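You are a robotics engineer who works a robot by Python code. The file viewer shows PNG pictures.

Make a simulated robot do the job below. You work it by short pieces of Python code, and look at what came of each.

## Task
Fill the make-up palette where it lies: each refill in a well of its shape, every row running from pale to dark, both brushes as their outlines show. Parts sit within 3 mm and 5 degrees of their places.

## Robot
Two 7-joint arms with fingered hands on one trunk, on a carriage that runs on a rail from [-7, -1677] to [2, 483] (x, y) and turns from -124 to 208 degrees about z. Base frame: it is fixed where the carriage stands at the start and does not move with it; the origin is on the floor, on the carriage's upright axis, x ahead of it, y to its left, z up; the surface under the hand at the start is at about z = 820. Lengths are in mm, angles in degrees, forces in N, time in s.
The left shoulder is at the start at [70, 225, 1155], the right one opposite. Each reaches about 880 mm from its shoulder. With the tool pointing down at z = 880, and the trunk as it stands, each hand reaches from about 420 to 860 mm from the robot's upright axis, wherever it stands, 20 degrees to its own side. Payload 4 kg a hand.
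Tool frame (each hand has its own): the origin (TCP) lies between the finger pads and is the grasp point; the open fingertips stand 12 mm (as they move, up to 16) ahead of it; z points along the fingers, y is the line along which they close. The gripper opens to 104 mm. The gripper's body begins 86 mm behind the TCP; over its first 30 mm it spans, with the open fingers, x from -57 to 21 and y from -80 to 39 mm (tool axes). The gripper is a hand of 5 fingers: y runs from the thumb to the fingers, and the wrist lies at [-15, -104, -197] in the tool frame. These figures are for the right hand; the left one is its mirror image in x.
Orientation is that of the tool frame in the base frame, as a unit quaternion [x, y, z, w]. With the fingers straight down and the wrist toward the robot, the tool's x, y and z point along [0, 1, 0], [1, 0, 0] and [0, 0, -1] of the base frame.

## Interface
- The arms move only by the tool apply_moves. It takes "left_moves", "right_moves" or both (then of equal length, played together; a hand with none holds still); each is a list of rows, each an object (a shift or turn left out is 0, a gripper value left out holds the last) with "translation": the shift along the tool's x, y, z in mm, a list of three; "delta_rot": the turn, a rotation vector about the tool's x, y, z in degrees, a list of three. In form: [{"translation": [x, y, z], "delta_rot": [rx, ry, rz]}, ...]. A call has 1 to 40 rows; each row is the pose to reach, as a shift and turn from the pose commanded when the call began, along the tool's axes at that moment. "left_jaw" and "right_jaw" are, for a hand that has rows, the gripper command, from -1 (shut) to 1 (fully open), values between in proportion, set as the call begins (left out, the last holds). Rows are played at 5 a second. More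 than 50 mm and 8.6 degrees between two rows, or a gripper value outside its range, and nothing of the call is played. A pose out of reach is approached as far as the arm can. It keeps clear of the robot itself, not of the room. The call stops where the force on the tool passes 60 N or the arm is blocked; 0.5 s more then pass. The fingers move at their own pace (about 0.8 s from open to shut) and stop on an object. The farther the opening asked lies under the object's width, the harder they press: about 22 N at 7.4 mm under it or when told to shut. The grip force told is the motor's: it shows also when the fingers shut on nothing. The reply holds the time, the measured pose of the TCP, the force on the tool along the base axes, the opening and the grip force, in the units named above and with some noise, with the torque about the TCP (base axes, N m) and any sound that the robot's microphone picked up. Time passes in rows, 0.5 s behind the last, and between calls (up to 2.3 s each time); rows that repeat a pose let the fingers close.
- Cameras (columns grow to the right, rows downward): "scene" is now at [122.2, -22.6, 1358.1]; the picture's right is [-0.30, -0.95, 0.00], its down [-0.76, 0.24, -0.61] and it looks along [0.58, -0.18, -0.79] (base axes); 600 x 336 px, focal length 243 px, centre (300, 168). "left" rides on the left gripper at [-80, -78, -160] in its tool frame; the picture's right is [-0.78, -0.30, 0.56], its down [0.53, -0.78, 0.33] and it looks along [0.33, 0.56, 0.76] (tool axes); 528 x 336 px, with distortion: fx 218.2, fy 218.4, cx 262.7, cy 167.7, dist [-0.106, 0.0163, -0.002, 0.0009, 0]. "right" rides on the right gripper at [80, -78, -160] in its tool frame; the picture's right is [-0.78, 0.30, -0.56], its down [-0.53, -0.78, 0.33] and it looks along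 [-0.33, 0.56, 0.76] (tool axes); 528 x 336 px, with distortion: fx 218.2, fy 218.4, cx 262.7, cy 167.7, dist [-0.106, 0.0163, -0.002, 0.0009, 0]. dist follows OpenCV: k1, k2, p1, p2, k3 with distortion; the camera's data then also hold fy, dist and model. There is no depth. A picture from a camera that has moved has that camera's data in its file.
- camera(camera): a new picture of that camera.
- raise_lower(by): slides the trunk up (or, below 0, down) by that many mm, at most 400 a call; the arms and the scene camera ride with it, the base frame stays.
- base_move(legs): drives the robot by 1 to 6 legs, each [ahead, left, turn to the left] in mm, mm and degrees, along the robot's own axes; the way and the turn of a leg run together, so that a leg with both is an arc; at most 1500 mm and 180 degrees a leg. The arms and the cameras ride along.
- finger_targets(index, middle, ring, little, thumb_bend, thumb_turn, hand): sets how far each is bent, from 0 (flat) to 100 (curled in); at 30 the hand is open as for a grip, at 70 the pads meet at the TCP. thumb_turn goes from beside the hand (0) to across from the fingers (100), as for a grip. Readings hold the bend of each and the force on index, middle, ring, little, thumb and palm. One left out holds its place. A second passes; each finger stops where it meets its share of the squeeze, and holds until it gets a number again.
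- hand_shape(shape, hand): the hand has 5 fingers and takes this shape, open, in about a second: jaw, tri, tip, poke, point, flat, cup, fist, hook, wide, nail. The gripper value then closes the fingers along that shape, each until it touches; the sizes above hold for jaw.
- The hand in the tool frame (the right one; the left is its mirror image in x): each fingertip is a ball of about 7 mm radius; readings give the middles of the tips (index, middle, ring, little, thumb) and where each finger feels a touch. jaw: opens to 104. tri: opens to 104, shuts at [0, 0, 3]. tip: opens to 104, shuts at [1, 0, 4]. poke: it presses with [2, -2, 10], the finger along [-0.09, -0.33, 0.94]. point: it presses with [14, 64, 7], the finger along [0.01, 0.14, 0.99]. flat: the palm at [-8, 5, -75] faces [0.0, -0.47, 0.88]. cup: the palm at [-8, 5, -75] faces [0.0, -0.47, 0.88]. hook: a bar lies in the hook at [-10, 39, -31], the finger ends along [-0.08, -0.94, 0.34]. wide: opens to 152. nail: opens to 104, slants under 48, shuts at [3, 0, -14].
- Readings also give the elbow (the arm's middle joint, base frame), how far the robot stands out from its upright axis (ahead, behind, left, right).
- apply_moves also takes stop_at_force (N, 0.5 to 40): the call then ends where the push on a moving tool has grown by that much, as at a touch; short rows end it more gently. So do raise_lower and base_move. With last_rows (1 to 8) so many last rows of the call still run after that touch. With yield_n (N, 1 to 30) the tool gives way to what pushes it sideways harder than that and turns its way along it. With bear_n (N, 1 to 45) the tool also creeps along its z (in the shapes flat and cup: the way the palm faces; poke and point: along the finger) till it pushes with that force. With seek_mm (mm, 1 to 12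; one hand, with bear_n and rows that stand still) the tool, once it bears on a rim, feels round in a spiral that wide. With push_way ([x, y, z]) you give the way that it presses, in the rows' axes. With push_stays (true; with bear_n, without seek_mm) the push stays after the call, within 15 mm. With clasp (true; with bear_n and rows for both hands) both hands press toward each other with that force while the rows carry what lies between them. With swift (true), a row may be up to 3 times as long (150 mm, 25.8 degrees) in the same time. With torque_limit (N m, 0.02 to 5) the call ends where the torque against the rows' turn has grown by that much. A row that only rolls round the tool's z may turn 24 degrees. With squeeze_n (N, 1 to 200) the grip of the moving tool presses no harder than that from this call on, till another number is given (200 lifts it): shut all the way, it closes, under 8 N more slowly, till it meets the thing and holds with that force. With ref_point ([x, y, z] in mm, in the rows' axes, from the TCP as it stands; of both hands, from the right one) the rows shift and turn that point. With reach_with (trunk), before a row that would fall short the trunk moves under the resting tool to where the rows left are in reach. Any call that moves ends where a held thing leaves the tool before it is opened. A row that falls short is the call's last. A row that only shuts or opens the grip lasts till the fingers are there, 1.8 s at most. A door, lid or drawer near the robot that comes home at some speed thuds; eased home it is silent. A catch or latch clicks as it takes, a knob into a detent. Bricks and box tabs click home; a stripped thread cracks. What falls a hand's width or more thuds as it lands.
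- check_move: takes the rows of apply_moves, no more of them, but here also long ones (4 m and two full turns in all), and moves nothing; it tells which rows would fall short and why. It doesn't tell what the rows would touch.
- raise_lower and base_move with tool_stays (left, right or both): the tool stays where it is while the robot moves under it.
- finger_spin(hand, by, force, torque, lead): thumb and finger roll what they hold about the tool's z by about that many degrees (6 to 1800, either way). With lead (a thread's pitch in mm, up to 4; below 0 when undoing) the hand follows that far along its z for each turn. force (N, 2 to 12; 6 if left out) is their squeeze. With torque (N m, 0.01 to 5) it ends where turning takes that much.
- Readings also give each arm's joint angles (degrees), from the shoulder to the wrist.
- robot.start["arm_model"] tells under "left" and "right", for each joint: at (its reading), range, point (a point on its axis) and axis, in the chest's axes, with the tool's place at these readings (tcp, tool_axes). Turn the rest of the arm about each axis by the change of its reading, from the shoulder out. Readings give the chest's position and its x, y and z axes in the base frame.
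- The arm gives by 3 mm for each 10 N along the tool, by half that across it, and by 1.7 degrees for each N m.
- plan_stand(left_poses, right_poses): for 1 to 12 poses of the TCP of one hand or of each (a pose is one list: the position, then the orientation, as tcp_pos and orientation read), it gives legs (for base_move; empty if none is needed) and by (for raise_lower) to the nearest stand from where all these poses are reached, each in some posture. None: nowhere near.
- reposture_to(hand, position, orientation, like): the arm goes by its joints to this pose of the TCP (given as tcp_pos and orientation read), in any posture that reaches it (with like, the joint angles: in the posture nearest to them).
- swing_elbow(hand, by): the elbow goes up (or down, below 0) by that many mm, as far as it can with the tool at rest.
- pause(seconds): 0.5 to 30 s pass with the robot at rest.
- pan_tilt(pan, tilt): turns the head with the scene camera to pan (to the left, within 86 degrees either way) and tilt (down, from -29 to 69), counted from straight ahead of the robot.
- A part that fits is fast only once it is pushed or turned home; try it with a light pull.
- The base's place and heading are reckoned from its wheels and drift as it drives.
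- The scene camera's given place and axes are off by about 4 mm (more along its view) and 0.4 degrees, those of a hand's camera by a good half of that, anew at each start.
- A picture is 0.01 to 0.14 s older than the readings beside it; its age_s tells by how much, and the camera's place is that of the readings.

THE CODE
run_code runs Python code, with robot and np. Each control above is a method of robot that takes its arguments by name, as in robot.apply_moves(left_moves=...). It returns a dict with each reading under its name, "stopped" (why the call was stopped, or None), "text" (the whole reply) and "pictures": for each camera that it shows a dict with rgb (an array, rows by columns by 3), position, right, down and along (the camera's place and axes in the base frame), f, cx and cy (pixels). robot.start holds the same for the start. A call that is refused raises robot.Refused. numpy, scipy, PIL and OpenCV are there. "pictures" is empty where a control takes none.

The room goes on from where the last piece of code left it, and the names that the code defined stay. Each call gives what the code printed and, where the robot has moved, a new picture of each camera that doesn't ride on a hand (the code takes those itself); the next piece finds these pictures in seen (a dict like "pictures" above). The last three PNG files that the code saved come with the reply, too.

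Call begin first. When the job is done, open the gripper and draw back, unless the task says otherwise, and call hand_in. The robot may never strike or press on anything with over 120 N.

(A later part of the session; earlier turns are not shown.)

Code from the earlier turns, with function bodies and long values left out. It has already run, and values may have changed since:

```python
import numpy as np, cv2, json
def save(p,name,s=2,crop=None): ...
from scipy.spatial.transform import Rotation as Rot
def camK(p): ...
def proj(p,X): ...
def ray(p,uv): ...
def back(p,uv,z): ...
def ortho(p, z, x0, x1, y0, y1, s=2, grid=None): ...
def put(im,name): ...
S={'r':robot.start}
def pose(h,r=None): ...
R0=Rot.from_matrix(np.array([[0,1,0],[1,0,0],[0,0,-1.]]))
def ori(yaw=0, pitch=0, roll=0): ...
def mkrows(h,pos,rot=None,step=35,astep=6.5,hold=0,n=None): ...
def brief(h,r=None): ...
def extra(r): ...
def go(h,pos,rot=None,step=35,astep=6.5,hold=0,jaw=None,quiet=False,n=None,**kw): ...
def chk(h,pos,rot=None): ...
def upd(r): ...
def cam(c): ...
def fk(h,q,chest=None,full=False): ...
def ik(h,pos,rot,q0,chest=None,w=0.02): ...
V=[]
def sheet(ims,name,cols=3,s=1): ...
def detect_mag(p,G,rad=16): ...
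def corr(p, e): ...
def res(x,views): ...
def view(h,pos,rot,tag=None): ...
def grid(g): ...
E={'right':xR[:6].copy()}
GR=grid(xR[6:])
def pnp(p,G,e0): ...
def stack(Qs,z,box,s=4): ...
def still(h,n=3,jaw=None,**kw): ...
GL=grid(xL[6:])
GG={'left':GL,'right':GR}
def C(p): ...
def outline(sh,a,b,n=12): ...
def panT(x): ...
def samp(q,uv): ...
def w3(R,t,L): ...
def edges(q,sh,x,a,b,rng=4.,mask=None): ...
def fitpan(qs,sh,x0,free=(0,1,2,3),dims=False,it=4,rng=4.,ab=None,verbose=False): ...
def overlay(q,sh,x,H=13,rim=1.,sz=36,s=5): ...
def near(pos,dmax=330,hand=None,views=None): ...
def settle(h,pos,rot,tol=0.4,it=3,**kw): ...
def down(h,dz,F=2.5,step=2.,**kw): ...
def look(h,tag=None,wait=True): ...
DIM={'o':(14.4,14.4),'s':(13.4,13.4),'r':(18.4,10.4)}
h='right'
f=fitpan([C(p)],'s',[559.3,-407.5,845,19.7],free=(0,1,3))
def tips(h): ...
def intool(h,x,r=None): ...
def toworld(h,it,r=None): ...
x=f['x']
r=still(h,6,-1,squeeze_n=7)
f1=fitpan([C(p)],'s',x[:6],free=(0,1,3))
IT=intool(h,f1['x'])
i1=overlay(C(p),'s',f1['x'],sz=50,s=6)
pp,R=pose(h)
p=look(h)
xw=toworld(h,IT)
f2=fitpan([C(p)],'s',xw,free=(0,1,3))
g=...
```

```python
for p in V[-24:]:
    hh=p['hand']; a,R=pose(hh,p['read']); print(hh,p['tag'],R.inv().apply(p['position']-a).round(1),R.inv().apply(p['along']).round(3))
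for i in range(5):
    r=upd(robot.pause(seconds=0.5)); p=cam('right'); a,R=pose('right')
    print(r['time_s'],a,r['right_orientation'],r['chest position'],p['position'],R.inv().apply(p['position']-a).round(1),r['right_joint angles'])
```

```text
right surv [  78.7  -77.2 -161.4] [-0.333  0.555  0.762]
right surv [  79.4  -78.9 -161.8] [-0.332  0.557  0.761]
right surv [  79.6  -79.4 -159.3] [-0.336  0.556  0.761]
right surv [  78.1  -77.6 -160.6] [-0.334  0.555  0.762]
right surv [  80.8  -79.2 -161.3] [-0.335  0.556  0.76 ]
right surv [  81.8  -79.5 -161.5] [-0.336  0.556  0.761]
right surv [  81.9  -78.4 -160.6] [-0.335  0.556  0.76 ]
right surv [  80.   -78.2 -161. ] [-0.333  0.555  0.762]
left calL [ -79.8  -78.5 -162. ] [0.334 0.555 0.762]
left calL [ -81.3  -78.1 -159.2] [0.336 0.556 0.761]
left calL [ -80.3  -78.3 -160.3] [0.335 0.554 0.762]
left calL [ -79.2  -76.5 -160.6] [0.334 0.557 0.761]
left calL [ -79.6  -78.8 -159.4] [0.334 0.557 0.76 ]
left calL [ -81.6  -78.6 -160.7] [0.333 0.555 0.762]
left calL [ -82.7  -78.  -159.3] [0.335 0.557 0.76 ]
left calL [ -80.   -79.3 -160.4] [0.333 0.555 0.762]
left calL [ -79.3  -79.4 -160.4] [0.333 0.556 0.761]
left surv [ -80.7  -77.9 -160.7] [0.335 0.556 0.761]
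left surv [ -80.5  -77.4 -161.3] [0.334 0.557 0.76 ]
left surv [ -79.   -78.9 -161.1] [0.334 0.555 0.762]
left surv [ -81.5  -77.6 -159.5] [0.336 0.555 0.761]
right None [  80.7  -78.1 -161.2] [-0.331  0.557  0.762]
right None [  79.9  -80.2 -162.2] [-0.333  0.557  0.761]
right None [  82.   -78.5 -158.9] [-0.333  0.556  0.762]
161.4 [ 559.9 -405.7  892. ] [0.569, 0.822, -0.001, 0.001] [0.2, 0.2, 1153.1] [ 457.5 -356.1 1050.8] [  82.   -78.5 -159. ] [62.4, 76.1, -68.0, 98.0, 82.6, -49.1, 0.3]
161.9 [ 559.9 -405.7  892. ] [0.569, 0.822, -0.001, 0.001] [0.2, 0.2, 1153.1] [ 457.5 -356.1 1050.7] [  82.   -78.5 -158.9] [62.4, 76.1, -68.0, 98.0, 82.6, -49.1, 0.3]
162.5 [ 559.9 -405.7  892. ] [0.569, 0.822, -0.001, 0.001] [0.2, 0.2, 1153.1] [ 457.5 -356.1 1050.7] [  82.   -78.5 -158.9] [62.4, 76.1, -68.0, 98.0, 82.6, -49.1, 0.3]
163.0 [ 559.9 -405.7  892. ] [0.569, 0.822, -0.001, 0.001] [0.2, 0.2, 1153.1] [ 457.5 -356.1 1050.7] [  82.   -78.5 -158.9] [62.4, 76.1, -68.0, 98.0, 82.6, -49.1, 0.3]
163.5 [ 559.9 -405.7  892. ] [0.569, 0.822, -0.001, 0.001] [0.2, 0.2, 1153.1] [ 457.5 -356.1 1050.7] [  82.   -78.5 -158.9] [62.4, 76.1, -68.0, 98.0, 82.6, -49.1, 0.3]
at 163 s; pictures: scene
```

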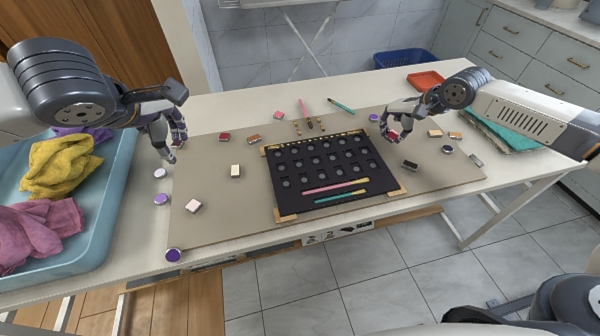

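```python
MN={}
for hh in ['left','right']:
    ps=[];Rs=[]
    for p in V:
        if p['hand']!=hh: continue
        a,R=pose(hh,p['read']); ps.append(R.inv().apply(p['position']-a)); Rs.append((R.inv()*Rot.from_matrix(camK(p)[2].T)).as_quat())
    MN[hh]=(np.mean(ps,0),Rot.from_quat(Rs).mean()); print(hh,MN[hh][0].round(2),np.std(ps,0).round(2),MN[hh][1].as_matrix().T.round(4))
mp=(MN['right'][0]*2+MN['left'][0]*[-1,1,1])/3
MN['right']=(mp,MN['right'][1]); MN['left']=(mp*[-1,1,1],MN['left'][1])
def handcam(p):
    # the corrected camera in the hand frame H (origin TCP, x along closing line, z up)
    hh=p['hand']; q={k:v for k,v in p.items() if k not in('cq','mag')}
    q['position']=R0.apply(MN[hh][0]); q['right'],q['down'],q['along']=(R0*MN[hh][1]).as_matrix().T
    return corr(q,E[hh])
def handpose(q):
    # world pose of the hand frame from a corrected camera
    qh=handcam(q); _,_,Rw,cw=camK(q); _,_,Rh,ch=camK(qh)
    M=Rw.T@Rh; return cw-M@ch,Rot.from_matrix(M)
def H2W(x,hp):
    M,t=panT(x); return mkx(hp[0]+hp[1].apply(t),hp[1]*Rot.from_matrix(M))
def W2H(x,hp):
    M,t=panT(x); return mkx(hp[1].inv().apply(t-hp[0]),hp[1].inv()*Rot.from_matrix(M))
def mkx(t,M):
    n=M.apply([0,0,1]); ax=np.cross([0,0,1],n); sn=np.linalg.norm(ax); rv=ax/sn*np.arctan2(sn,n[2]) if sn>1e-9 else np.zeros(3)
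    return np.r_[t,(Rot.from_rotvec(rv).inv()*M).as_rotvec(degrees=True)[2],np.degrees(rv[:2])]
CMD={}
for hh in ['left','right']:
    p=cam(hh); p['hand']=hh; hp=handpose(C(p)); a,R=pose(hh)
    CMD[hh]=[(2*hp[0]+a)/3,Rot.concatenate([hp[1]*R0,R]).mean()]
def mkrows(h,pos,rot=None,step=35,astep=6.5,hold=0,n=None):
    p0,r0=CMD[h]; pos=np.array(pos,float)
    if rot is None: rot=r0
    d=r0.inv().apply(pos-p0); w=(r0.inv()*rot).as_rotvec(degrees=True)
    if n is None: n=max(1,int(np.ceil(max(np.linalg.norm(d)/step,np.linalg.norm(w)/astep))))
    rows=[{'translation':(d*(i+1)/n).tolist(),'delta_rot':(w*(i+1)/n).tolist()} for i in range(n)]
    return rows+[rows[-1]]*hold
def go(h,pos,rot=None,step=35,astep=6.5,hold=0,jaw=None,quiet=True,n=None,**kw):
    pos=np.array(pos,float); p0,r0=CMD[h]
    if rot is None: rot=r0
    rows=mkrows(h,pos,rot,step,astep,hold,n)
    assert len(rows)<=40,len(rows)
    a={h+'_moves':rows}
    if jaw is not None: a[h+'_jaw']=jaw
    r=upd(robot.apply_moves(**a,**kw))
    m,R=pose(h); err=np.linalg.norm(m-pos); ex=[l for l in extra(r) if 'joints allow' not in l]
    if r['stopped'] or err>5:
        d=pos-p0; u=np.clip((m-p0)@d/max(d@d,1e-9),0,1); on=p0+u*d
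        if np.linalg.norm(m-on)<4 and np.degrees((R.inv()*rot).magnitude())<1.5: CMD[h]=[on,rot]
        else: CMD[h]=[m,R]
    else:
        CMD[h]=[pos,rot]
        if np.linalg.norm(pos-p0)>80:   # slow blend with the readings after long moves only
            CMD[h]=[pos+0.25*(m-pos),rot*Rot.from_rotvec(0.3*(rot.inv()*R).as_rotvec())]
    if not quiet or ex or err>4: print(brief(h)[:150],'err %.1f'%err,[e[:160] for e in ex])
    return r
def rel(h,d,dyaw=0,**kw):
    p,R=CMD[h]; return go(h,p+np.array(d,float),Rot.from_euler('z',dyaw,degrees=True)*R,**kw)
def down(h,dz,F=2.5,step=1.,**kw):
    return rel(h,[0,0,-dz],n=int(np.ceil(abs(dz)/step)),stop_at_force=F,**kw)
for p in [v for v in V if v['hand']=='right'][-3:]:
    print(handpose(C(p))[0].round(1),p['read']['right_tcp_pos'])
W=GR[9]; print(W)
go(h,[W[0]+2,W[1]+2,892],ori(0),hold=2,quiet=False)
p=look(h); p['mag']=detect_mag(C(p),GR); q,de,rm=pnp(p,GR,E[h]); print(len(p['mag']),de.round(2),rm,handpose(q)[0],handpose(q)[1].as_rotvec(degrees=True),CMD[h][0])
save(p,'a.png',3)
```

```text
left [ -80.41  -78.25 -160.37] [1.06 0.78 0.82] [[-0.776  -0.2959  0.557 ]
 [ 0.5348 -0.7769  0.3324]
 [ 0.3344  0.5558  0.7611]]
right [  80.52  -78.73 -160.95] [1.07 0.82 0.99] [[-0.7759  0.2963 -0.5569]
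 [-0.5352 -0.7766  0.3325]
 [-0.334   0.556   0.7611]]
[ 558.9 -405.5  868.3] [558.5, -406.5, 868.0]
[ 559.3 -405.5  846.8] [560.5, -404.6, 845.4]
[ 559.4 -404.3  890.1] [559.9, -405.8, 892.0]
[ 561.1595795  -234.48183792  842.23969029]
right t=165 pos [ 563.3 -232.8  894.7] yaw -0.2 zax [-0.003  0.003 -1.   ] F [1.0, 0.9, 0.0] open 26.6 gf 7.2 stop=None err 2.7 []
12 [ 0.78 -1.35  0.28  0.11  0.11  0.09] 0.08556370261300679 [ 564.30598994 -232.95601137  894.21223629] [ 0.14450783  0.21788316 -0.1410751 ] [ 563.19468462 -232.56137844  892.675     ]
at 166 s; pictures: scene, a.png
```

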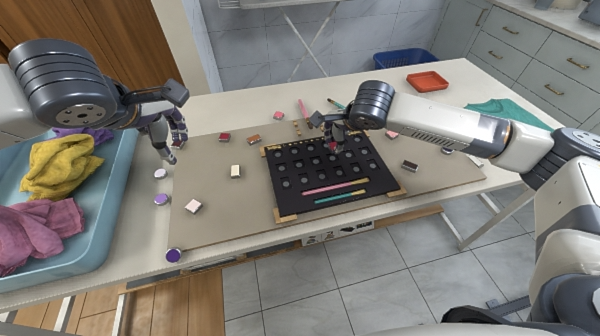

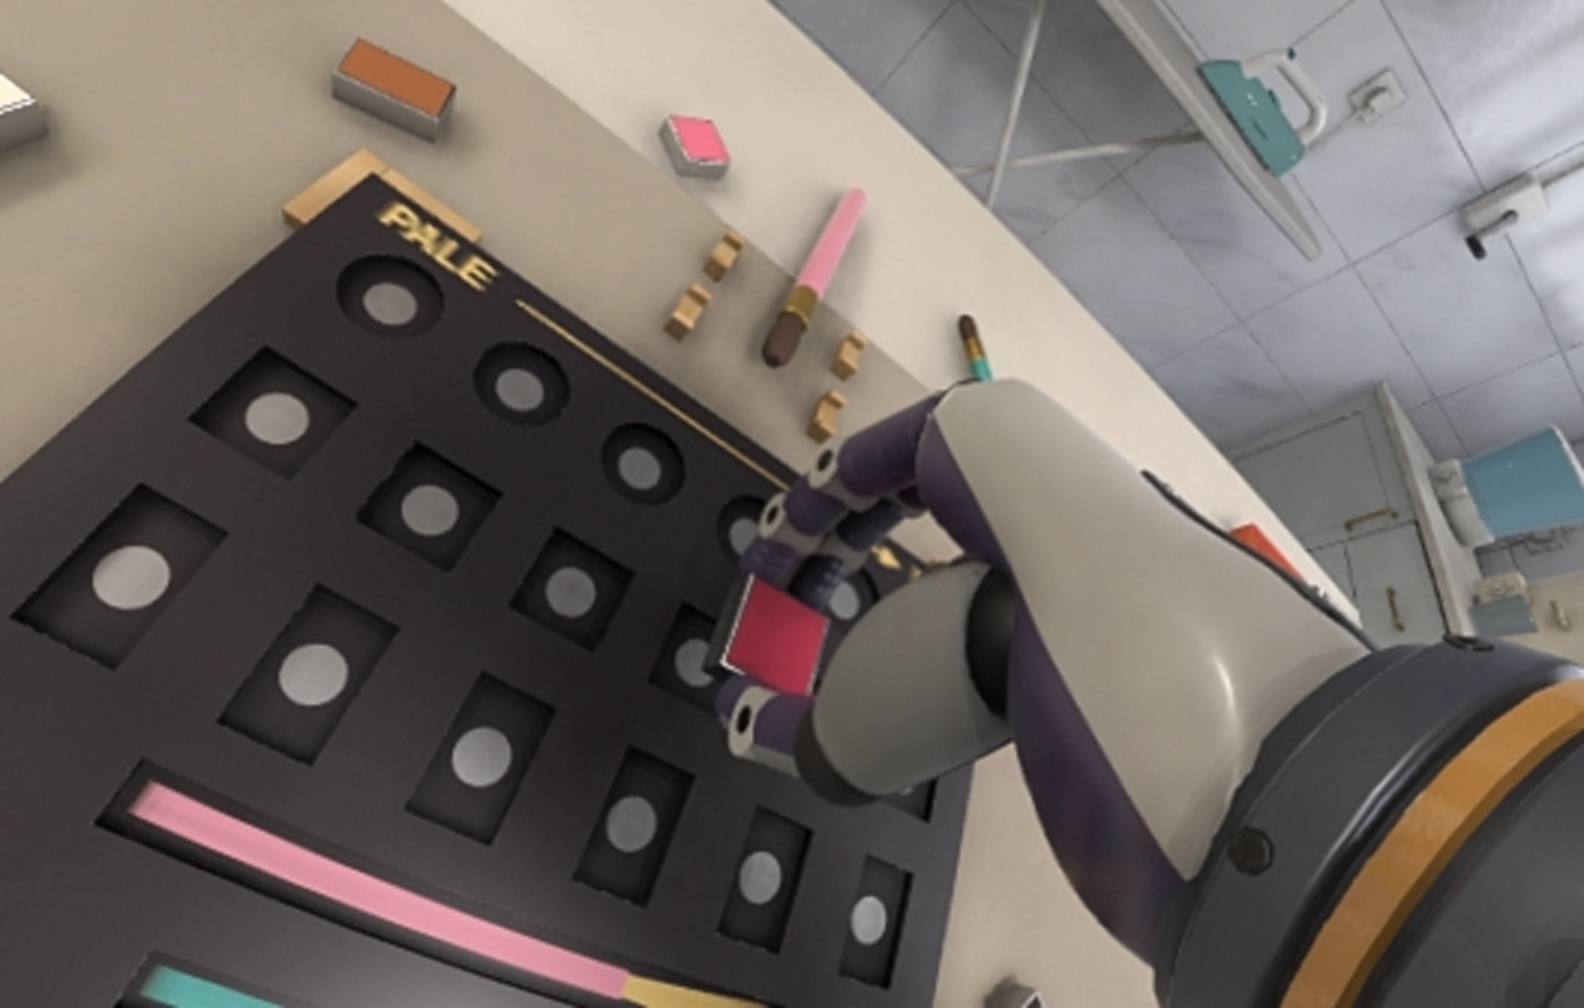

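```python
_edges=edges
def edges(q,sh,x,a,b,rng=4.,mask=None):
    e=_edges(q,sh,x,a,b,rng)
    if e is None or 'occ' not in q: return e
    uv=np.round(e[1]).astype(int); ok=q['occ'][uv[:,1],uv[:,0]]==0
    if ok.sum()<12: return None
    return e[0][ok],e[1][ok],e[2]
def occmask(qh,p,grow=2.0):
    # thumb as a chain of balls, from the fingertip reading (hand frame)
    hh=p['hand']; t=R0.apply(p['read'][hh+'_fingertips'][4]); m=np.zeros(qh['rgb'].shape[:2],np.uint8)
    for u in np.linspace(0,1,12):
        c=t+u*np.array([-4,0,40.]); rad=7.0+u*3.5
        uv=proj(qh,c); rp=rad*218/np.linalg.norm(c-qh['position'])+grow
        cv2.circle(m,(int(round(uv[0])),int(round(uv[1]))),int(round(rp)),1,-1)
    return m
def hc(p):
    qh=handcam(p); qh['occ']=occmask(qh,p); return qh
ims=[]
for p in [v for v in V if v['hand']=='right'][-3:]:
    qh=hc(p)
    for fr in [(0,1,3),(0,1,2,3),(0,1,3,4,5),(0,1,2,3,4,5)]:
        g=fitpan([qh],'s',[-2,-2,-1,0],free=fr,it=5); print(fr,g['x'][:6].round(1),g['npts'],round(g['rms'],2))
        if fr==(0,1,3): g0=g
    q2=dict(qh); q2['rgb']=(np.clip(qh['rgb']*1.7,0,255)).astype(np.uint8); ed=cv2.morphologyEx(qh['occ'],cv2.MORPH_GRADIENT,np.ones((2,2)))>0; q2['rgb'][ed,2]=160
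    ims.append(overlay(q2,'s',g0['x'],sz=32,s=8))
sheet(ims,'a.png',3)
```

```text
(0, 1, 3) [-3.3 -2.8 -1.   0.1  0.   0. ] 27 0.26
(0, 1, 2, 3) [-1.2 -4.5 -4.8 -1.2  0.   0. ] 27 0.25
(0, 1, 3, 4, 5) [-2.8 -2.8 -1.  -1.2  0.7  3.9] 27 0.14
(0, 1, 2, 3, 4, 5) [-4.7 -1.1  2.6 -1.   1.9  4.8] 27 0.1
(0, 1, 3) [-3.5 -3.1 -1.   1.3  0.   0. ] 29 0.32
(0, 1, 2, 3) [-1.  -5.1 -5.6  0.9  0.   0. ] 29 0.29
(0, 1, 3, 4, 5) [-2.9 -3.  -1.   0.3  1.   5.2] 29 0.16
(0, 1, 2, 3, 4, 5) [-3.3 -2.7 -0.3  0.4  1.4  5.1] 29 0.17
(0, 1, 3) [-3.5 -3.4 -1.   3.5  0.   0. ] 21 0.29
(0, 1, 2, 3) [-3.1 -3.1 -1.4  1.9  0.   0. ] 24 0.19
(0, 1, 3, 4, 5) [-2.1 -3.2 -1.   0.8 -5.5 10.9] 22 0.25
(0, 1, 2, 3, 4, 5) [ 11.7 -17.7 -31.6   2.   -8.9 -25.1] 28 0.25
at 166 s; pictures: a.png
```

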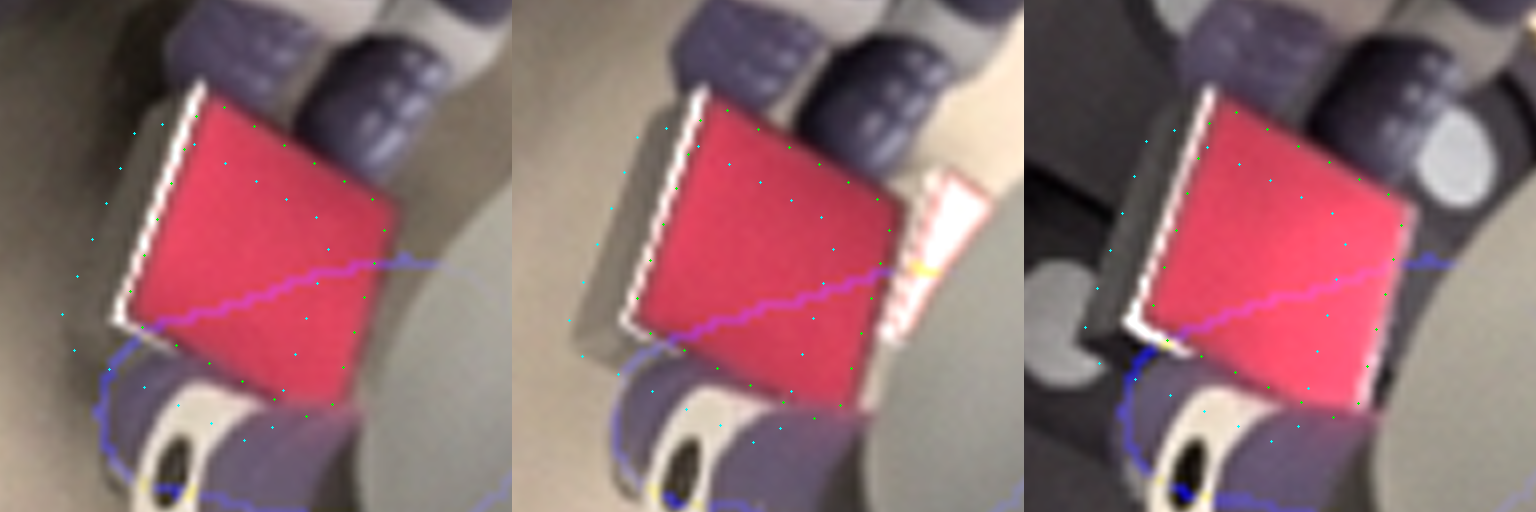

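```python
print(chk('left',[640,-100,910],ori(-80,-30))['text'])
go('left',[620,20,960],ori(-60,-15),quiet=False)
go('left',[645,-105,905],ori(-80,-30),hold=2,quiet=False)
pl=look('left'); pr=look('right',wait=False)
pl['mag']=detect_mag(C(pl),GL); ql,de,rm=pnp(pl,GR,E['left']); print(len(pl['mag']),de.round(2),rm)
pr['mag']=detect_mag(C(pr),GR); qr,de,rm=pnp(pr,GR,E['right']); print(len(pr['mag']),de.round(2),rm)
hp=handpose(qr); xw=H2W([-3.3,-3,-1,1,0,0],hp); print(hp[0],xw)
save(pl,'b.png',2)
sheet([overlay(ql,'s',np.r_[xw,13.4,13.4],sz=36,s=10),overlay(qr,'s',np.r_[xw,13.4,13.4],sz=36,s=10)],'a.png',2)
```

```text
every row is in reach
left fingertips at the last pose, as now bent (base frame): [[637.0, -129.0, 922.0], [655.0, -125.0, 921.0], [660.0, -62.0, 954.0], [670.0, -55.0, 959.0], [637.0, -74.0, 892.0]]
left t=168 pos [620.8  20.8 961.2] yaw -59.7 zax [ 0.128 -0.224 -0.966] F [-0.1, 0.3, 0.9] open 45.4 gf 0.1 stop=None err 1.6 []
left t=170 pos [ 643.9 -103.2  905.9] yaw -79.7 zax [ 0.085 -0.493 -0.866] F [-0.2, 0.3, -0.2] open 45.4 gf 0.1 stop=None err 2.3 []
13 [ 0.35  0.23  1.33 -0.14 -0.12 -0.2 ] 0.08308556279238728
12 [ 0.65 -1.31  0.33  0.11  0.08  0.1 ] 0.08752534462847918
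[ 564.37570377 -232.99118271  894.04912199] [ 561.06483067 -235.98146313  893.05597429    0.86359203    0.10662317    0.21503132]
at 170 s; pictures: scene, b.png, a.png
```

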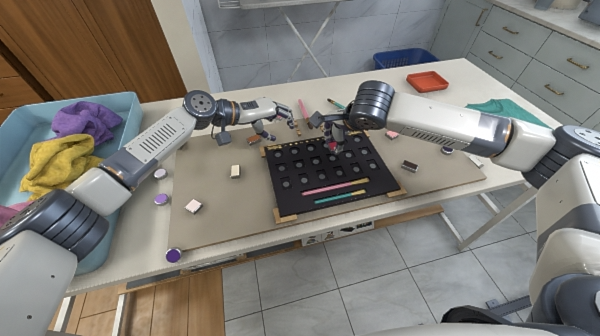

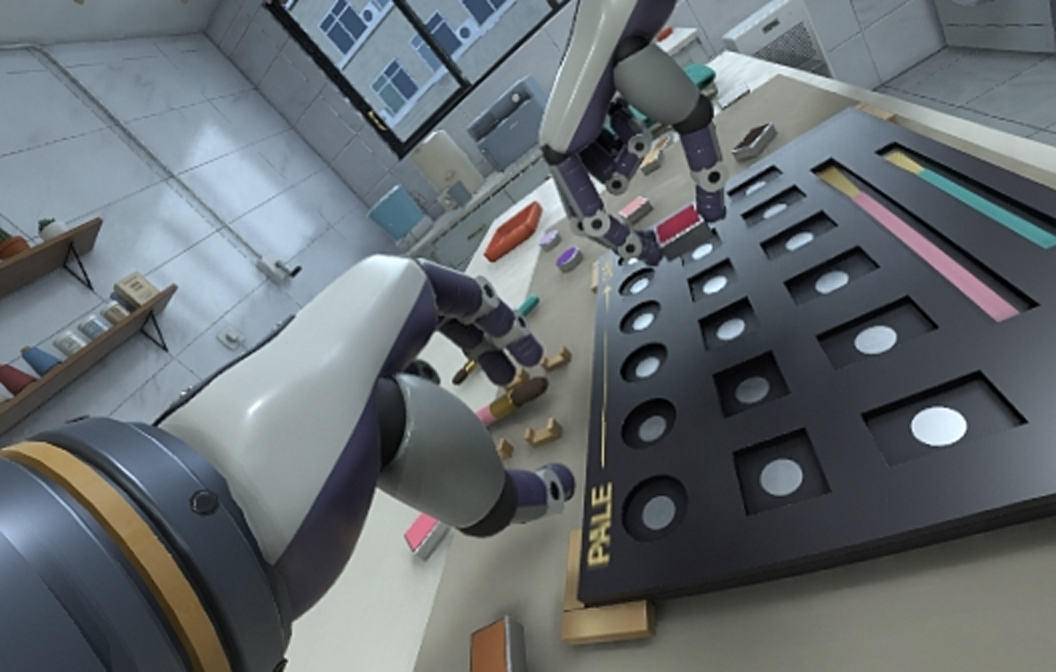

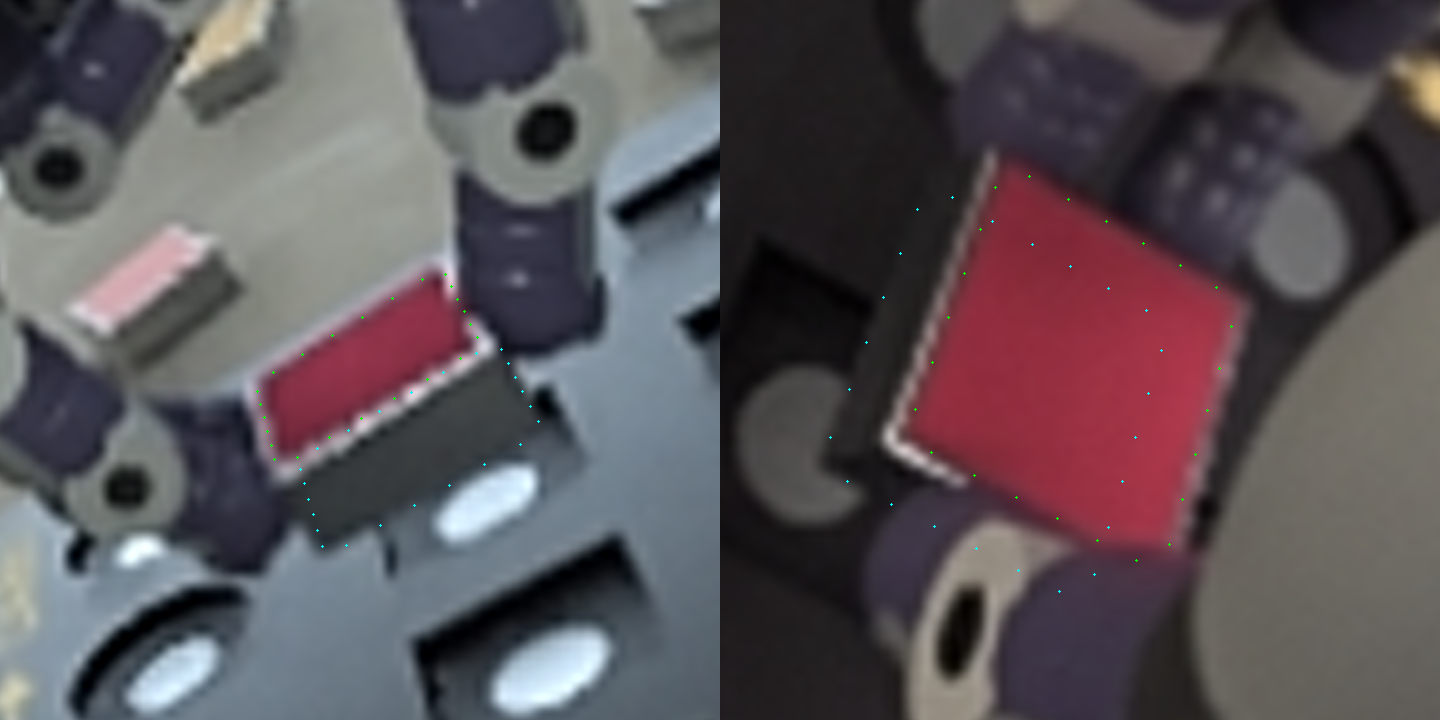

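```python
def occmask(qh,p,grow=1.5):
    hh=p['hand']; t=R0.apply(p['read'][hh+'_fingertips'][4]); m=np.zeros(qh['rgb'].shape[:2],np.uint8)
    for u in np.linspace(0,1,12):
        c=t+u*np.array([-17,0,36.]); rad=7.0+u*2
        uv=proj(qh,c); rp=rad*218/np.linalg.norm(c-qh['position'])+grow
        cv2.circle(m,(int(round(uv[0])),int(round(uv[1]))),int(round(rp)),1,-1)
    return m
qr['occ']=hc(pr)['occ']
g=fitpan([ql,qr],'s',xw,free=(0,1,2,3,4,5),it=5,rng=3); print(g['x'].round(2),g['n'],g['npts'],g['rms'])
xh=W2H(g['x'],hp); print(xh.round(2),tips('right'))
def bottom(x,H=12.5):
    M,t=panT(x); return t-M[:,2]*H
b=bottom(g['x']); print('bottom',b,'well',W)
rel(h,[W[0]-b[0],W[1]-b[1],850.5-b[2]],-0.27-g['x'][3],step=10,hold=2,quiet=False)
pl=look('left'); pr=look('right',wait=False)
pl['mag']=detect_mag(C(pl),GL); ql,de,rm=pnp(pl,GR,E['left']); print(len(pl['mag']),de.round(2),rm)
pr['mag']=detect_mag(C(pr),GR); qr,de,rm=pnp(pr,GR,E['right']); print(len(pr['mag']),de.round(2),rm)
hp=handpose(qr); xw=H2W(xh,hp); print(hp[0],xw,bottom(xw)-W)
qr['occ']=hc(pr)['occ']
g=fitpan([ql,qr],'s',xw,free=(0,1,2,3,4,5),it=5,rng=3); print(g['x'].round(2),g['n'],g['npts'],g['rms'],bottom(g['x'])-W,W2H(g['x'],hp))
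sheet([overlay(ql,'s',g['x'],H=12.5,rim=.7,sz=36,s=10),overlay(qr,'s',g['x'],H=12.5,rim=.7,sz=36,s=10)],'a.png',2)
```

```text
[ 561.36 -235.87  893.14   -0.75    2.66    2.15   13.4    13.4 ] 2 81 0.2569387900114105
[-3.01 -2.89 -0.92 -0.61  2.55  1.94] tips [[8.6, 18.3, 4.7], [-9.3, 18.3, 3.2], [-0.3, -23.2, 3.1]] ff [3.9, 2.2, 0.1, 0.0, 6.1, 0.0] touch [[9.5, 12.5, 4.3], [-8.6, 13.6, 2.9], None, None, [0.1, -16.9, 2.9]]
bottom [ 560.89081352 -235.29303572  880.66147679] well [ 561.1595795  -234.48183792  842.23969029]
right t=171 pos [ 563.9 -231.1  863.3] yaw -0.2 zax [-0.003  0.003 -1.   ] F [0.2, -0.6, -1.3] open 26.5 gf 7.5 stop=None err 1.1 []
9 [ 0.56  0.47  1.18 -0.2  -0.06 -0.16] 0.06509769740056882
12 [-0.18 -1.98 -0.07  0.12  0.03 -0.02] 0.10064219485253306
[ 564.30308425 -230.97868688  864.7160658 ] [ 561.28602565 -233.85970887  863.80699445   -0.75990586    2.65014311    2.15539138] [-0.34350877  1.19995812  9.08951365]
[ 560.98 -233.56  864.61    0.21    1.94    2.87   13.4    13.4 ] 2 75 0.26578152178245773 [-0.80375086  1.34339643  9.88919633] [-3.31384457 -2.59020646 -0.11847235  0.3590019   1.82943754  2.65509657]
at 172 s; pictures: scene, a.png
```

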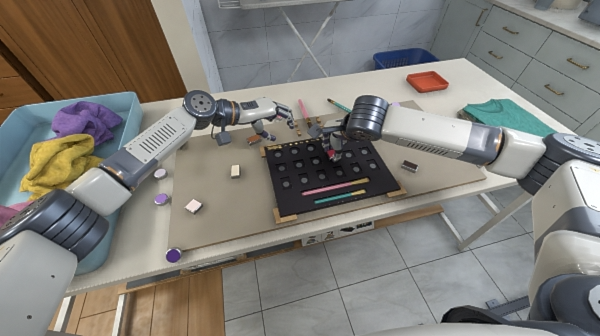

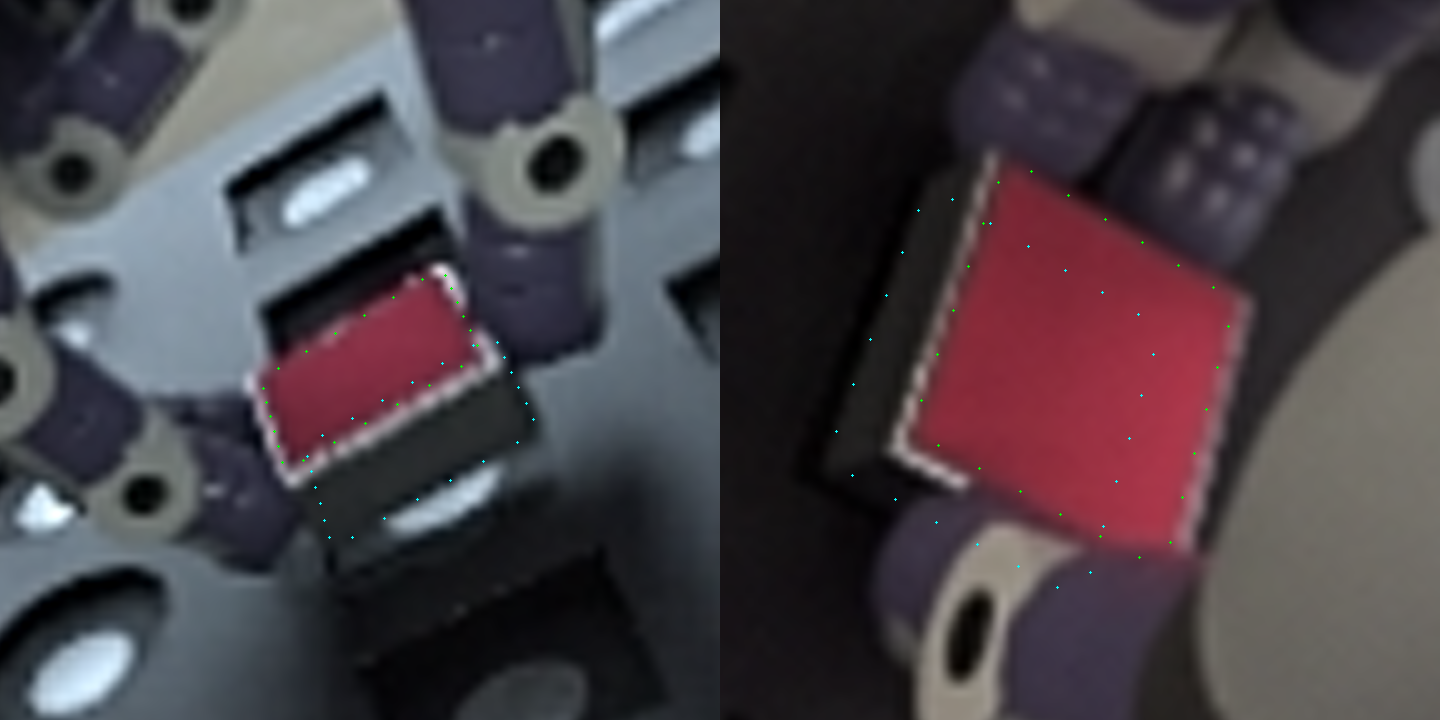

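```python
def camP(p,G=None):
    hh=p['hand']; p['mag']=detect_mag(C(p),GG[hh]); q,de,rm=pnp(p,GR,E[hh]); return q,len(p['mag']),rm
xh=np.array([-3.1,-2.8,-0.6,-0.2,2,2.3])
rel(h,[0.5,-1.2,-1.5],0,hold=2)
pr=look('right'); qr,n,rm=camP(pr); hp=handpose(qr); xw=H2W(xh,hp); print(n,hp[0],xw,bottom(xw)-W)
d=W-bottom(xw)
if np.linalg.norm(d[:2])>0.35:
    rel(h,[d[0],d[1],0],0,hold=2)
    pr=look('right'); qr,n,rm=camP(pr); hp=handpose(qr); xw=H2W(xh,hp); print(n,hp[0],xw,bottom(xw)-W)
r=down(h,9,3.0,0.7,quiet=False); print(tips(h))
pl=look('left'); pr=look('right',wait=False); ql,_,_=camP(pl); qr,n,rm=camP(pr); hp=handpose(qr); xw=H2W(xh,hp); print(n,hp[0],xw,bottom(xw)-W)
qr['occ']=hc(pr)['occ']
g=fitpan([ql,qr],'s',xw,free=(0,1,2,3,4,5),it=5,rng=3); print(g['x'].round(2),g['n'],g['npts'],g['rms'],bottom(g['x'])-W,W2H(g['x'],hp))
sheet([overlay(ql,'s',g['x'],H=12.5,rim=.7,sz=36,s=10),overlay(qr,'s',g['x'],H=12.5,rim=.7,sz=36,s=10)],'a.png',2)
```

```text
12 [ 564.04180672 -232.17162836  863.31853578] [ 560.93242779 -234.96292469  862.72656666   -0.3426653     2.11068405    2.53738488] [-0.78041712 -0.02086157  8.00760996]
12 [ 564.9943749  -232.39935946  862.22821384] [ 561.88557092 -235.1911299   861.6354613    -0.33355333    2.11084004    2.52377779] [ 0.17569107 -0.24903118  6.9163748 ]
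right t=176 pos [ 564.5 -232.2  860.6] yaw -0.2 zax [-0.003  0.003 -1.   ] F [-1.7, 0.2, 1.0] open 25.9 gf 7.0 stop=stopped in row 6 (right hand): the err 8.6 ["stopped in row 6 (right hand): the force on the tool changed by as much as was asked; the commanded pose now lies on the row's line, as far along as the tool go"]
tips [[8.6, 18.3, 4.7], [-9.3, 17.6, 3.8], [0.7, -23.1, 3.1]] ff [3.3, 1.8, 0.0, 0.0, 6.8, 0.0] touch [[9.1, 13.4, 3.5], [-9.6, 13.7, 3.3], None, None, [0.3, -17.2, 2.9]]
12 [ 565.26671859 -231.92960095  860.12373742] [ 562.15729087 -234.72107459  859.53286164   -0.3406964     2.10585596    2.55335815] [0.44096479 0.21993437 4.81402092]
[ 561.78 -234.32  859.72   -0.87   -0.46    2.72   13.4    13.4 ] 2 82 0.2519662267439364 [0.02599786 0.06176968 4.99791085] [-3.48141473 -2.3986618  -0.41211683 -0.73752341 -0.56882499  2.45553148]
at 177 s; pictures: scene, a.png
```

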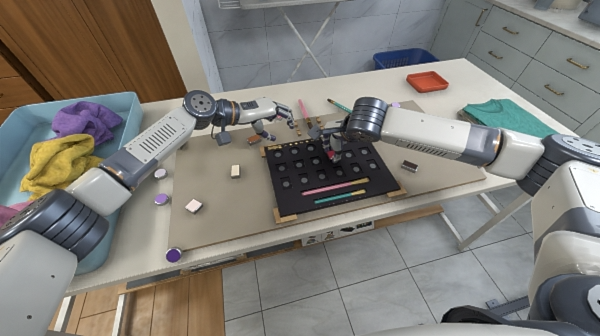

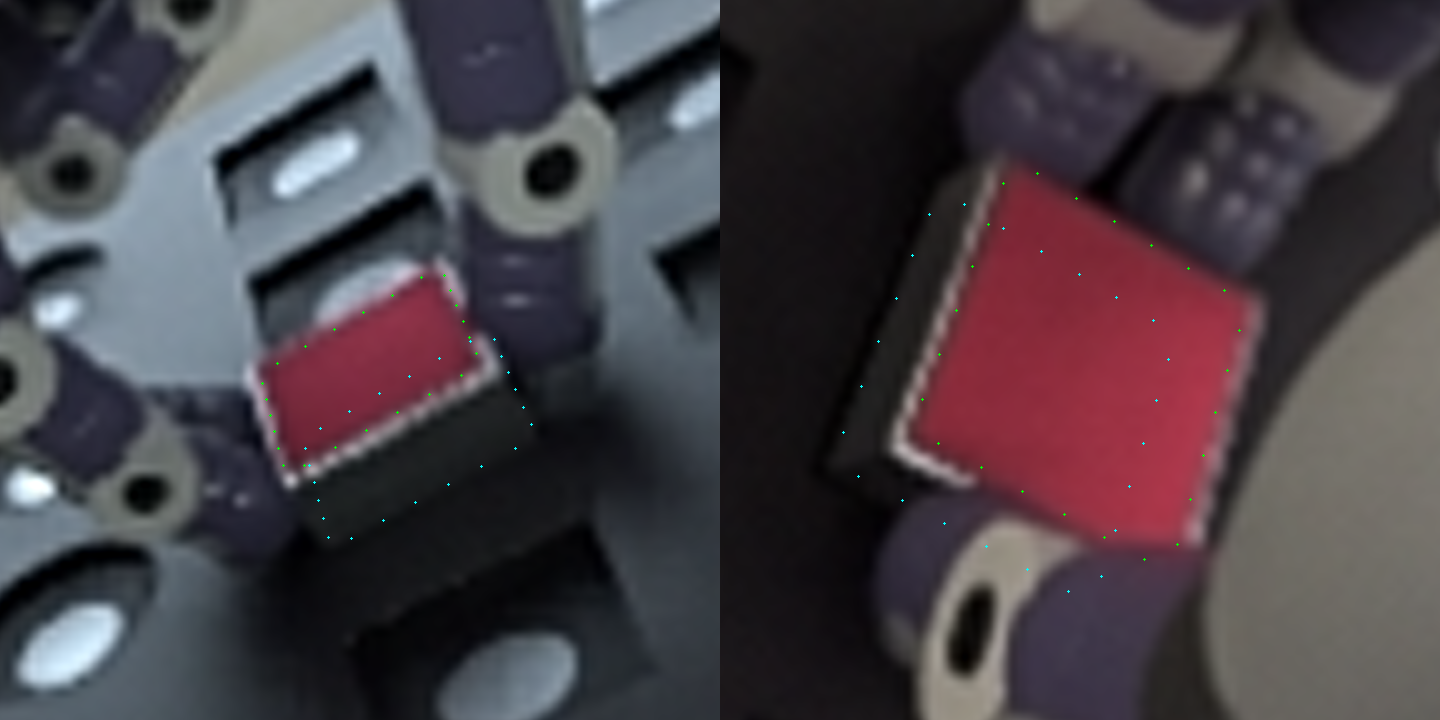

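```python
ZT=847.7
WD={'o':(16.,16.),'s':(15.3,15.3),'r':(20.3,12.3)}
def bright(q,g=0.5,gain=1.2):
    q2=dict(q); q2['rgb']=np.clip(255*gain*(q['rgb']/255.)**g,0,255).astype(np.uint8); return q2
def ovwell(q,k,x=None,sz=36,s=10,sh=None):
    sh=sh or 'osr'[k//6]; c=GR[k]+[0,0,ZT-842.3]; uv=proj(q,c+[0,0,5]); u0,v0=int(uv[0])-sz,int(uv[1])-sz
    im=cv2.warpAffine(bright(q)['rgb'],np.array([[s,0,-s*u0],[0,s,-s*v0]],float),(2*sz*s,2*sz*s),flags=cv2.INTER_CUBIC)
    def dots(Wd,col):
        for u in (proj(q,Wd)-[u0,v0])*s: cv2.circle(im,(int(round(u[0])),int(round(u[1]))),1,col,-1)
    R,t=panT(np.r_[c,-0.27,0,0]); dots(w3(R,t,outline(sh,*WD[sh],8)[0]),(255,255,0))
    if x is not None:
        R,t=panT(x); a,b=DIM[sh]; dots(w3(R,t,outline(sh,a,b,6)[0]),(0,255,0)); dots(w3(R,t-R[:,2]*12.5,outline(sh,a+.7,b+.7,6)[0]),(0,255,255))
    return im
sheet([ovwell(ql,9,g['x']),ovwell(qr,9,g['x']),ovwell(ql,8),ovwell(qr,8)],'a.png',2)
r=upd(robot.pause(seconds=2)); print(brief(h),tips(h))
```

```text
right t=179 pos [ 564.4 -232.1  860.7] yaw -0.2 zax [-0.003  0.003 -1.   ] F [-3.1, 3.3, 1.1] open 24.7 gf 6.7 stop=None tips [[8.6, 18.3, 4.7], [-9.2, 19.6, 4.0], [-1.1, -22.6, 3.4]] ff [3.3, 1.8, 0.1, 0.0, 7.3, 0.0] touch [[8.7, 13.1, 4.2], [-9.8, 13.4, 3.5], None, None, [-0.8, -16.5, 3.6]]
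at 179 s; pictures: scene, a.png
```

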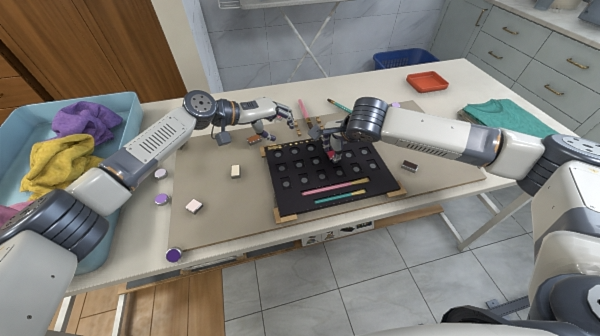

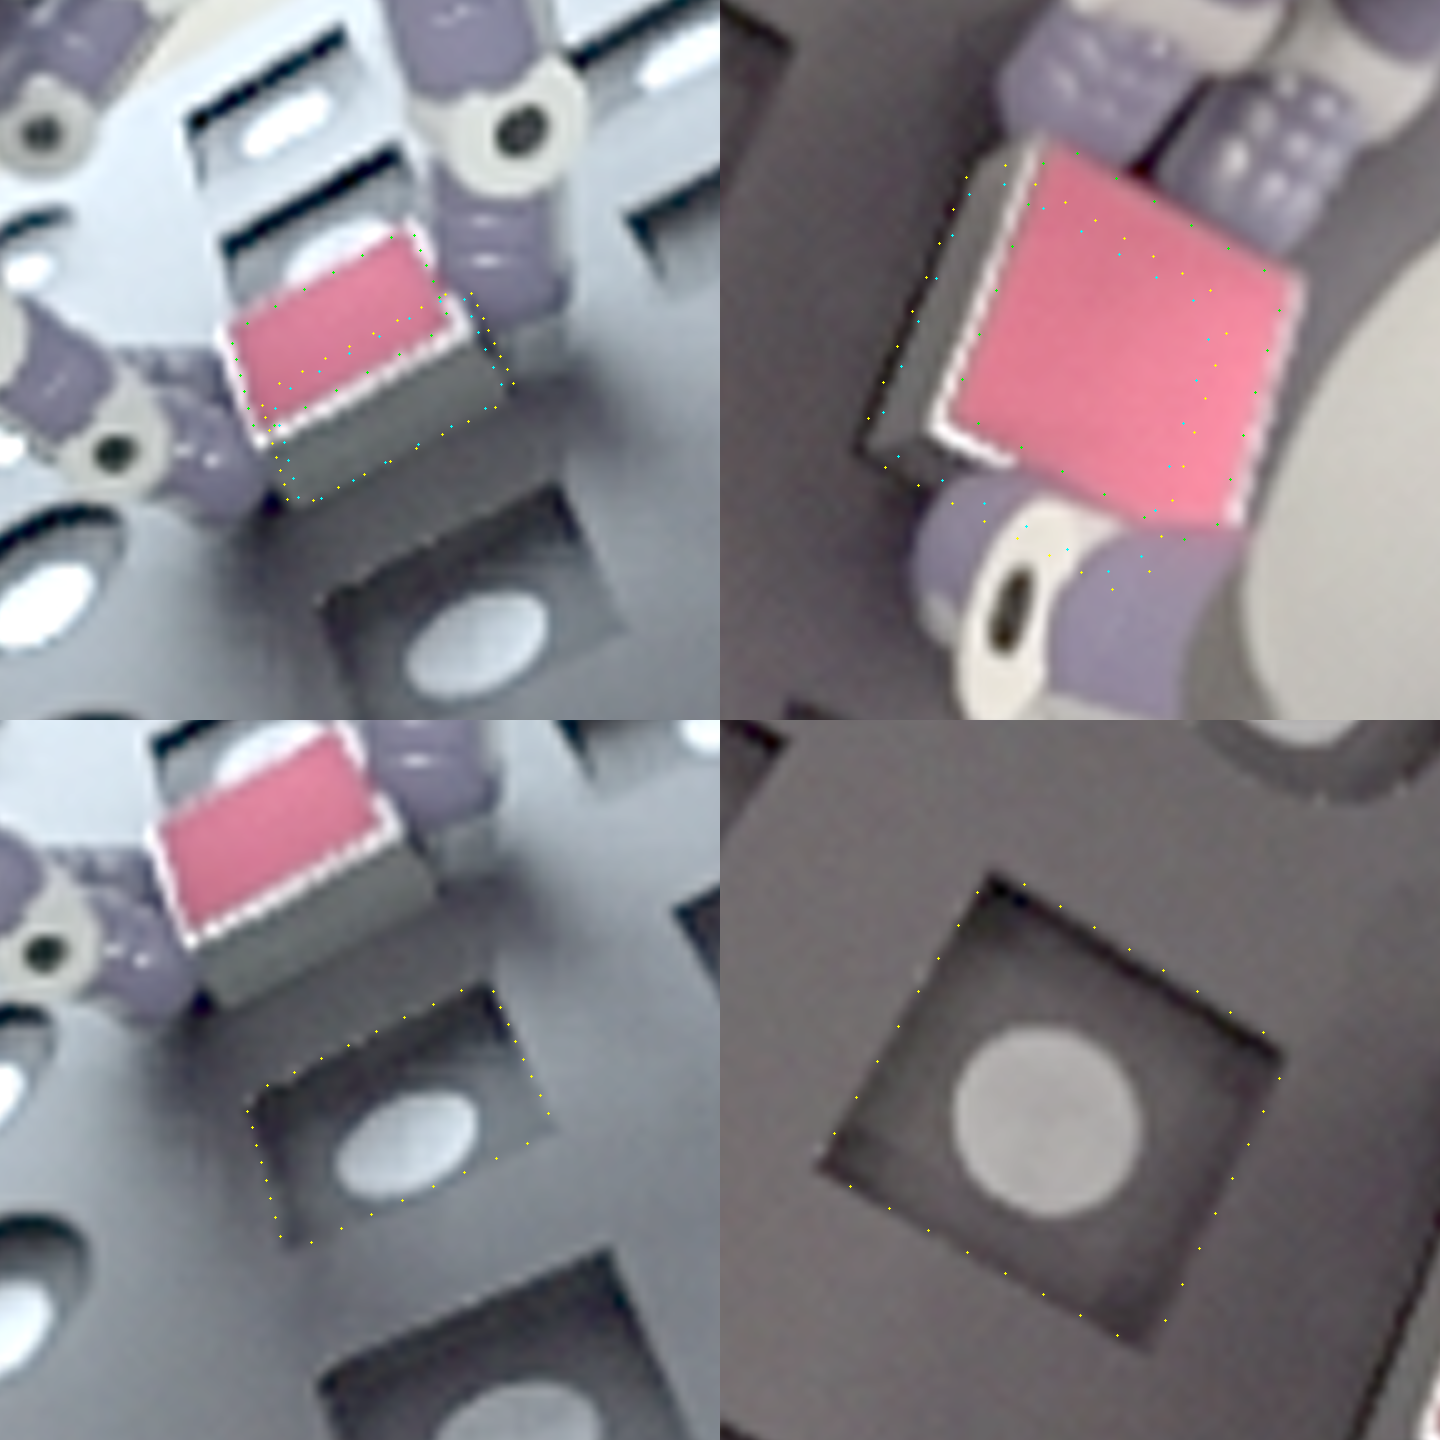

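```python
def force(h,t=0.8):
    r=upd(robot.pause(seconds=t)); return np.array(r[h+'_ft_force'])
rel(h,[-0.6,0.6,0],hold=1); print(force(h))
r=down(h,5,3.0,0.5,quiet=False); print(tips(h)); print(force(h))
pl=look('left'); pr=look('right',wait=False); ql,_,_=camP(pl); qr,n,rm=camP(pr); hp=handpose(qr); xw=H2W(xh,hp); print(n,hp[0],xw,bottom(xw)-W)
qr['occ']=hc(pr)['occ']
g=fitpan([ql,qr],'s',xw,free=(0,1,2,3,4,5),it=5,rng=3); print(g['x'].round(2),g['n'],g['npts'],g['rms'],bottom(g['x'])-W,W2H(g['x'],hp))
sheet([ovwell(ql,9,g['x']),ovwell(qr,9,g['x'])],'a.png',2)
```

```text
[-1.2  1.6  1.9]
right t=182 pos [ 564.1 -232.4  860.6] yaw -0.2 zax [-0.001  0.001 -1.   ] F [-1.0, 1.1, 0.6] open 24.3 gf 7.1 stop=stopped in row 6 (right hand): the err 5.0 ["stopped in row 6 (right hand): the force on the tool changed by as much as was asked; the commanded pose now lies on the row's line, as far along as the tool go"]
tips [[8.6, 18.3, 4.7], [-9.2, 19.6, 4.0], [-0.8, -22.6, 3.2]] ff [3.4, 2.6, 0.0, 0.1, 6.7, 0.0] touch [[8.1, 13.0, 3.1], [-8.4, 13.5, 4.3], None, None, [-1.6, -15.7, 3.0]]
[-0.8  0.5  0.3]
12 [ 564.38845785 -231.47700359  860.07281282] [ 561.27712131 -234.26642036  859.48227152   -0.38270378    2.08725493    2.53962564] [-0.43621462  0.67053615  4.76314931]
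[ 561.82 -234.64  859.25   -2.19    0.29    2.81   13.4    13.4 ] 2 74 0.24997922215292004 [ 0.04855055 -0.09665517  4.52861014] [-2.55392066 -3.17308229 -0.82630267 -2.01280794  0.1981826   2.56519546]
at 183 s; pictures: scene, a.png
```

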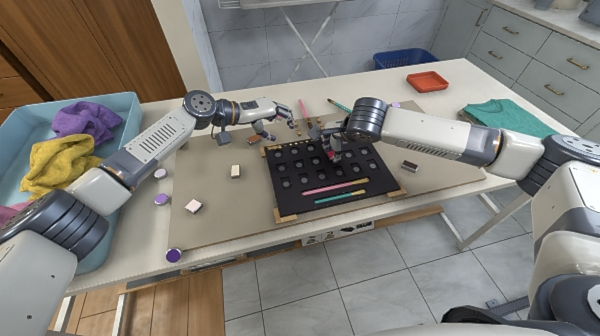

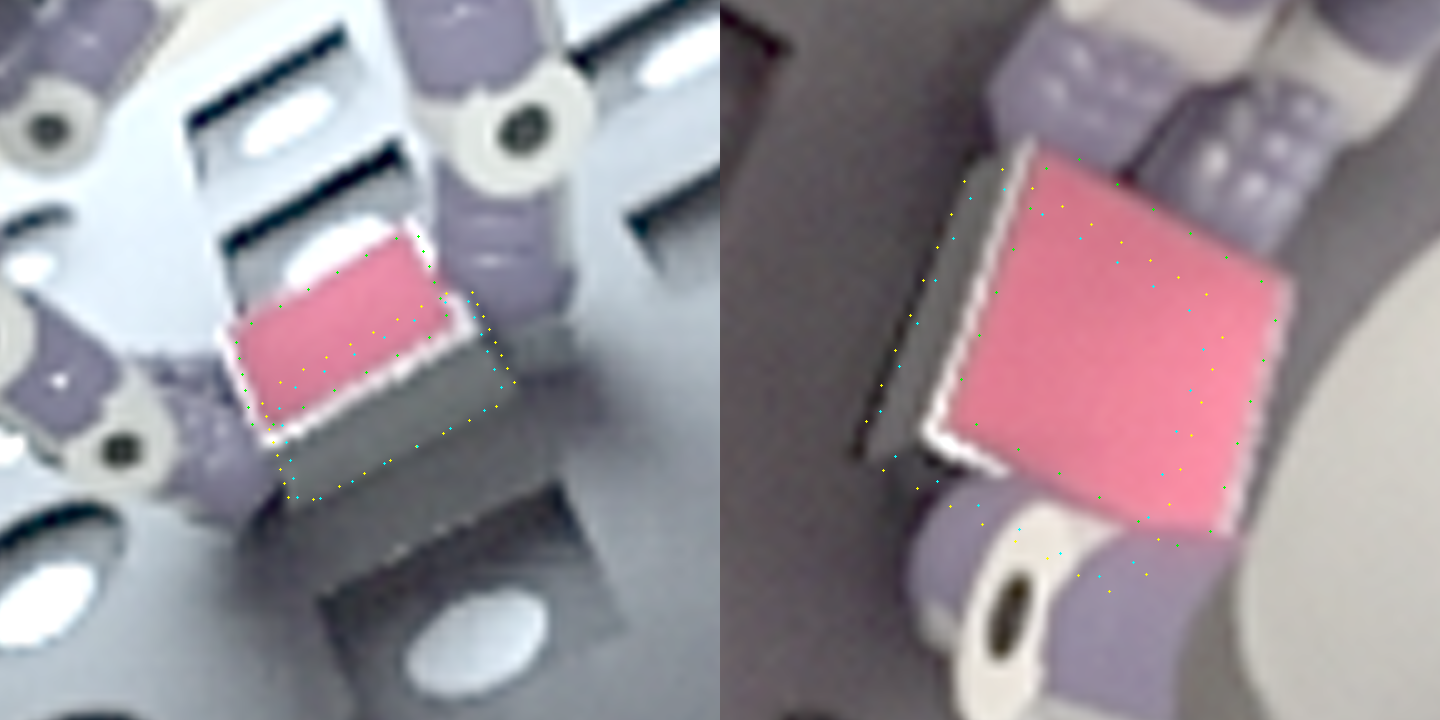

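```python
r=still(h,4,-0.3); print(brief(h),tips(h),extra(r))
pl=look('left'); pr=look('right',wait=False); ql,_,_=camP(pl); qr,n,rm=camP(pr)
i1=[ovwell(ql,9),ovwell(qr,9)]
rel(h,[0,0,30],step=8,hold=1)
pl=look('left'); pr=look('right',wait=False); ql,_,_=camP(pl); qr,n,rm=camP(pr)
qr['occ']=hc(pr)['occ']
g=fitpan([ql,qr],'s',np.r_[W[:2],856,0,0,0],free=(0,1,2,3,4,5),it=6,rng=4); print(g['x'].round(2),g['n'],g['npts'],g['rms'],bottom(g['x'])-W)
sheet(i1+[ovwell(ql,9,g['x']),ovwell(qr,9,g['x'])],'a.png',2)
```

```text
right t=185 pos [ 564.4 -232.5  860.1] yaw -0.2 zax [-0.003  0.003 -1.   ] F [0.1, 0.1, 0.0] open 35.8 gf 0.2 stop=None tips [[9.3, 26.4, 3.9], [-7.8, 24.9, 4.1], [0.0, -27.0, 2.1]] ff [0.0, 0.2, 0.0, 0.0, 0.0, 0.0] touch None ["right joints allow a turn about the tool's z of: [120.0, -210.0]"]
[ 561.86 -234.62  855.21    1.75    3.91    0.26   13.4    13.4 ] 2 87 0.18271246241678285 [0.64430111 0.71816537 0.50167769]
at 187 s; pictures: scene, a.png
```

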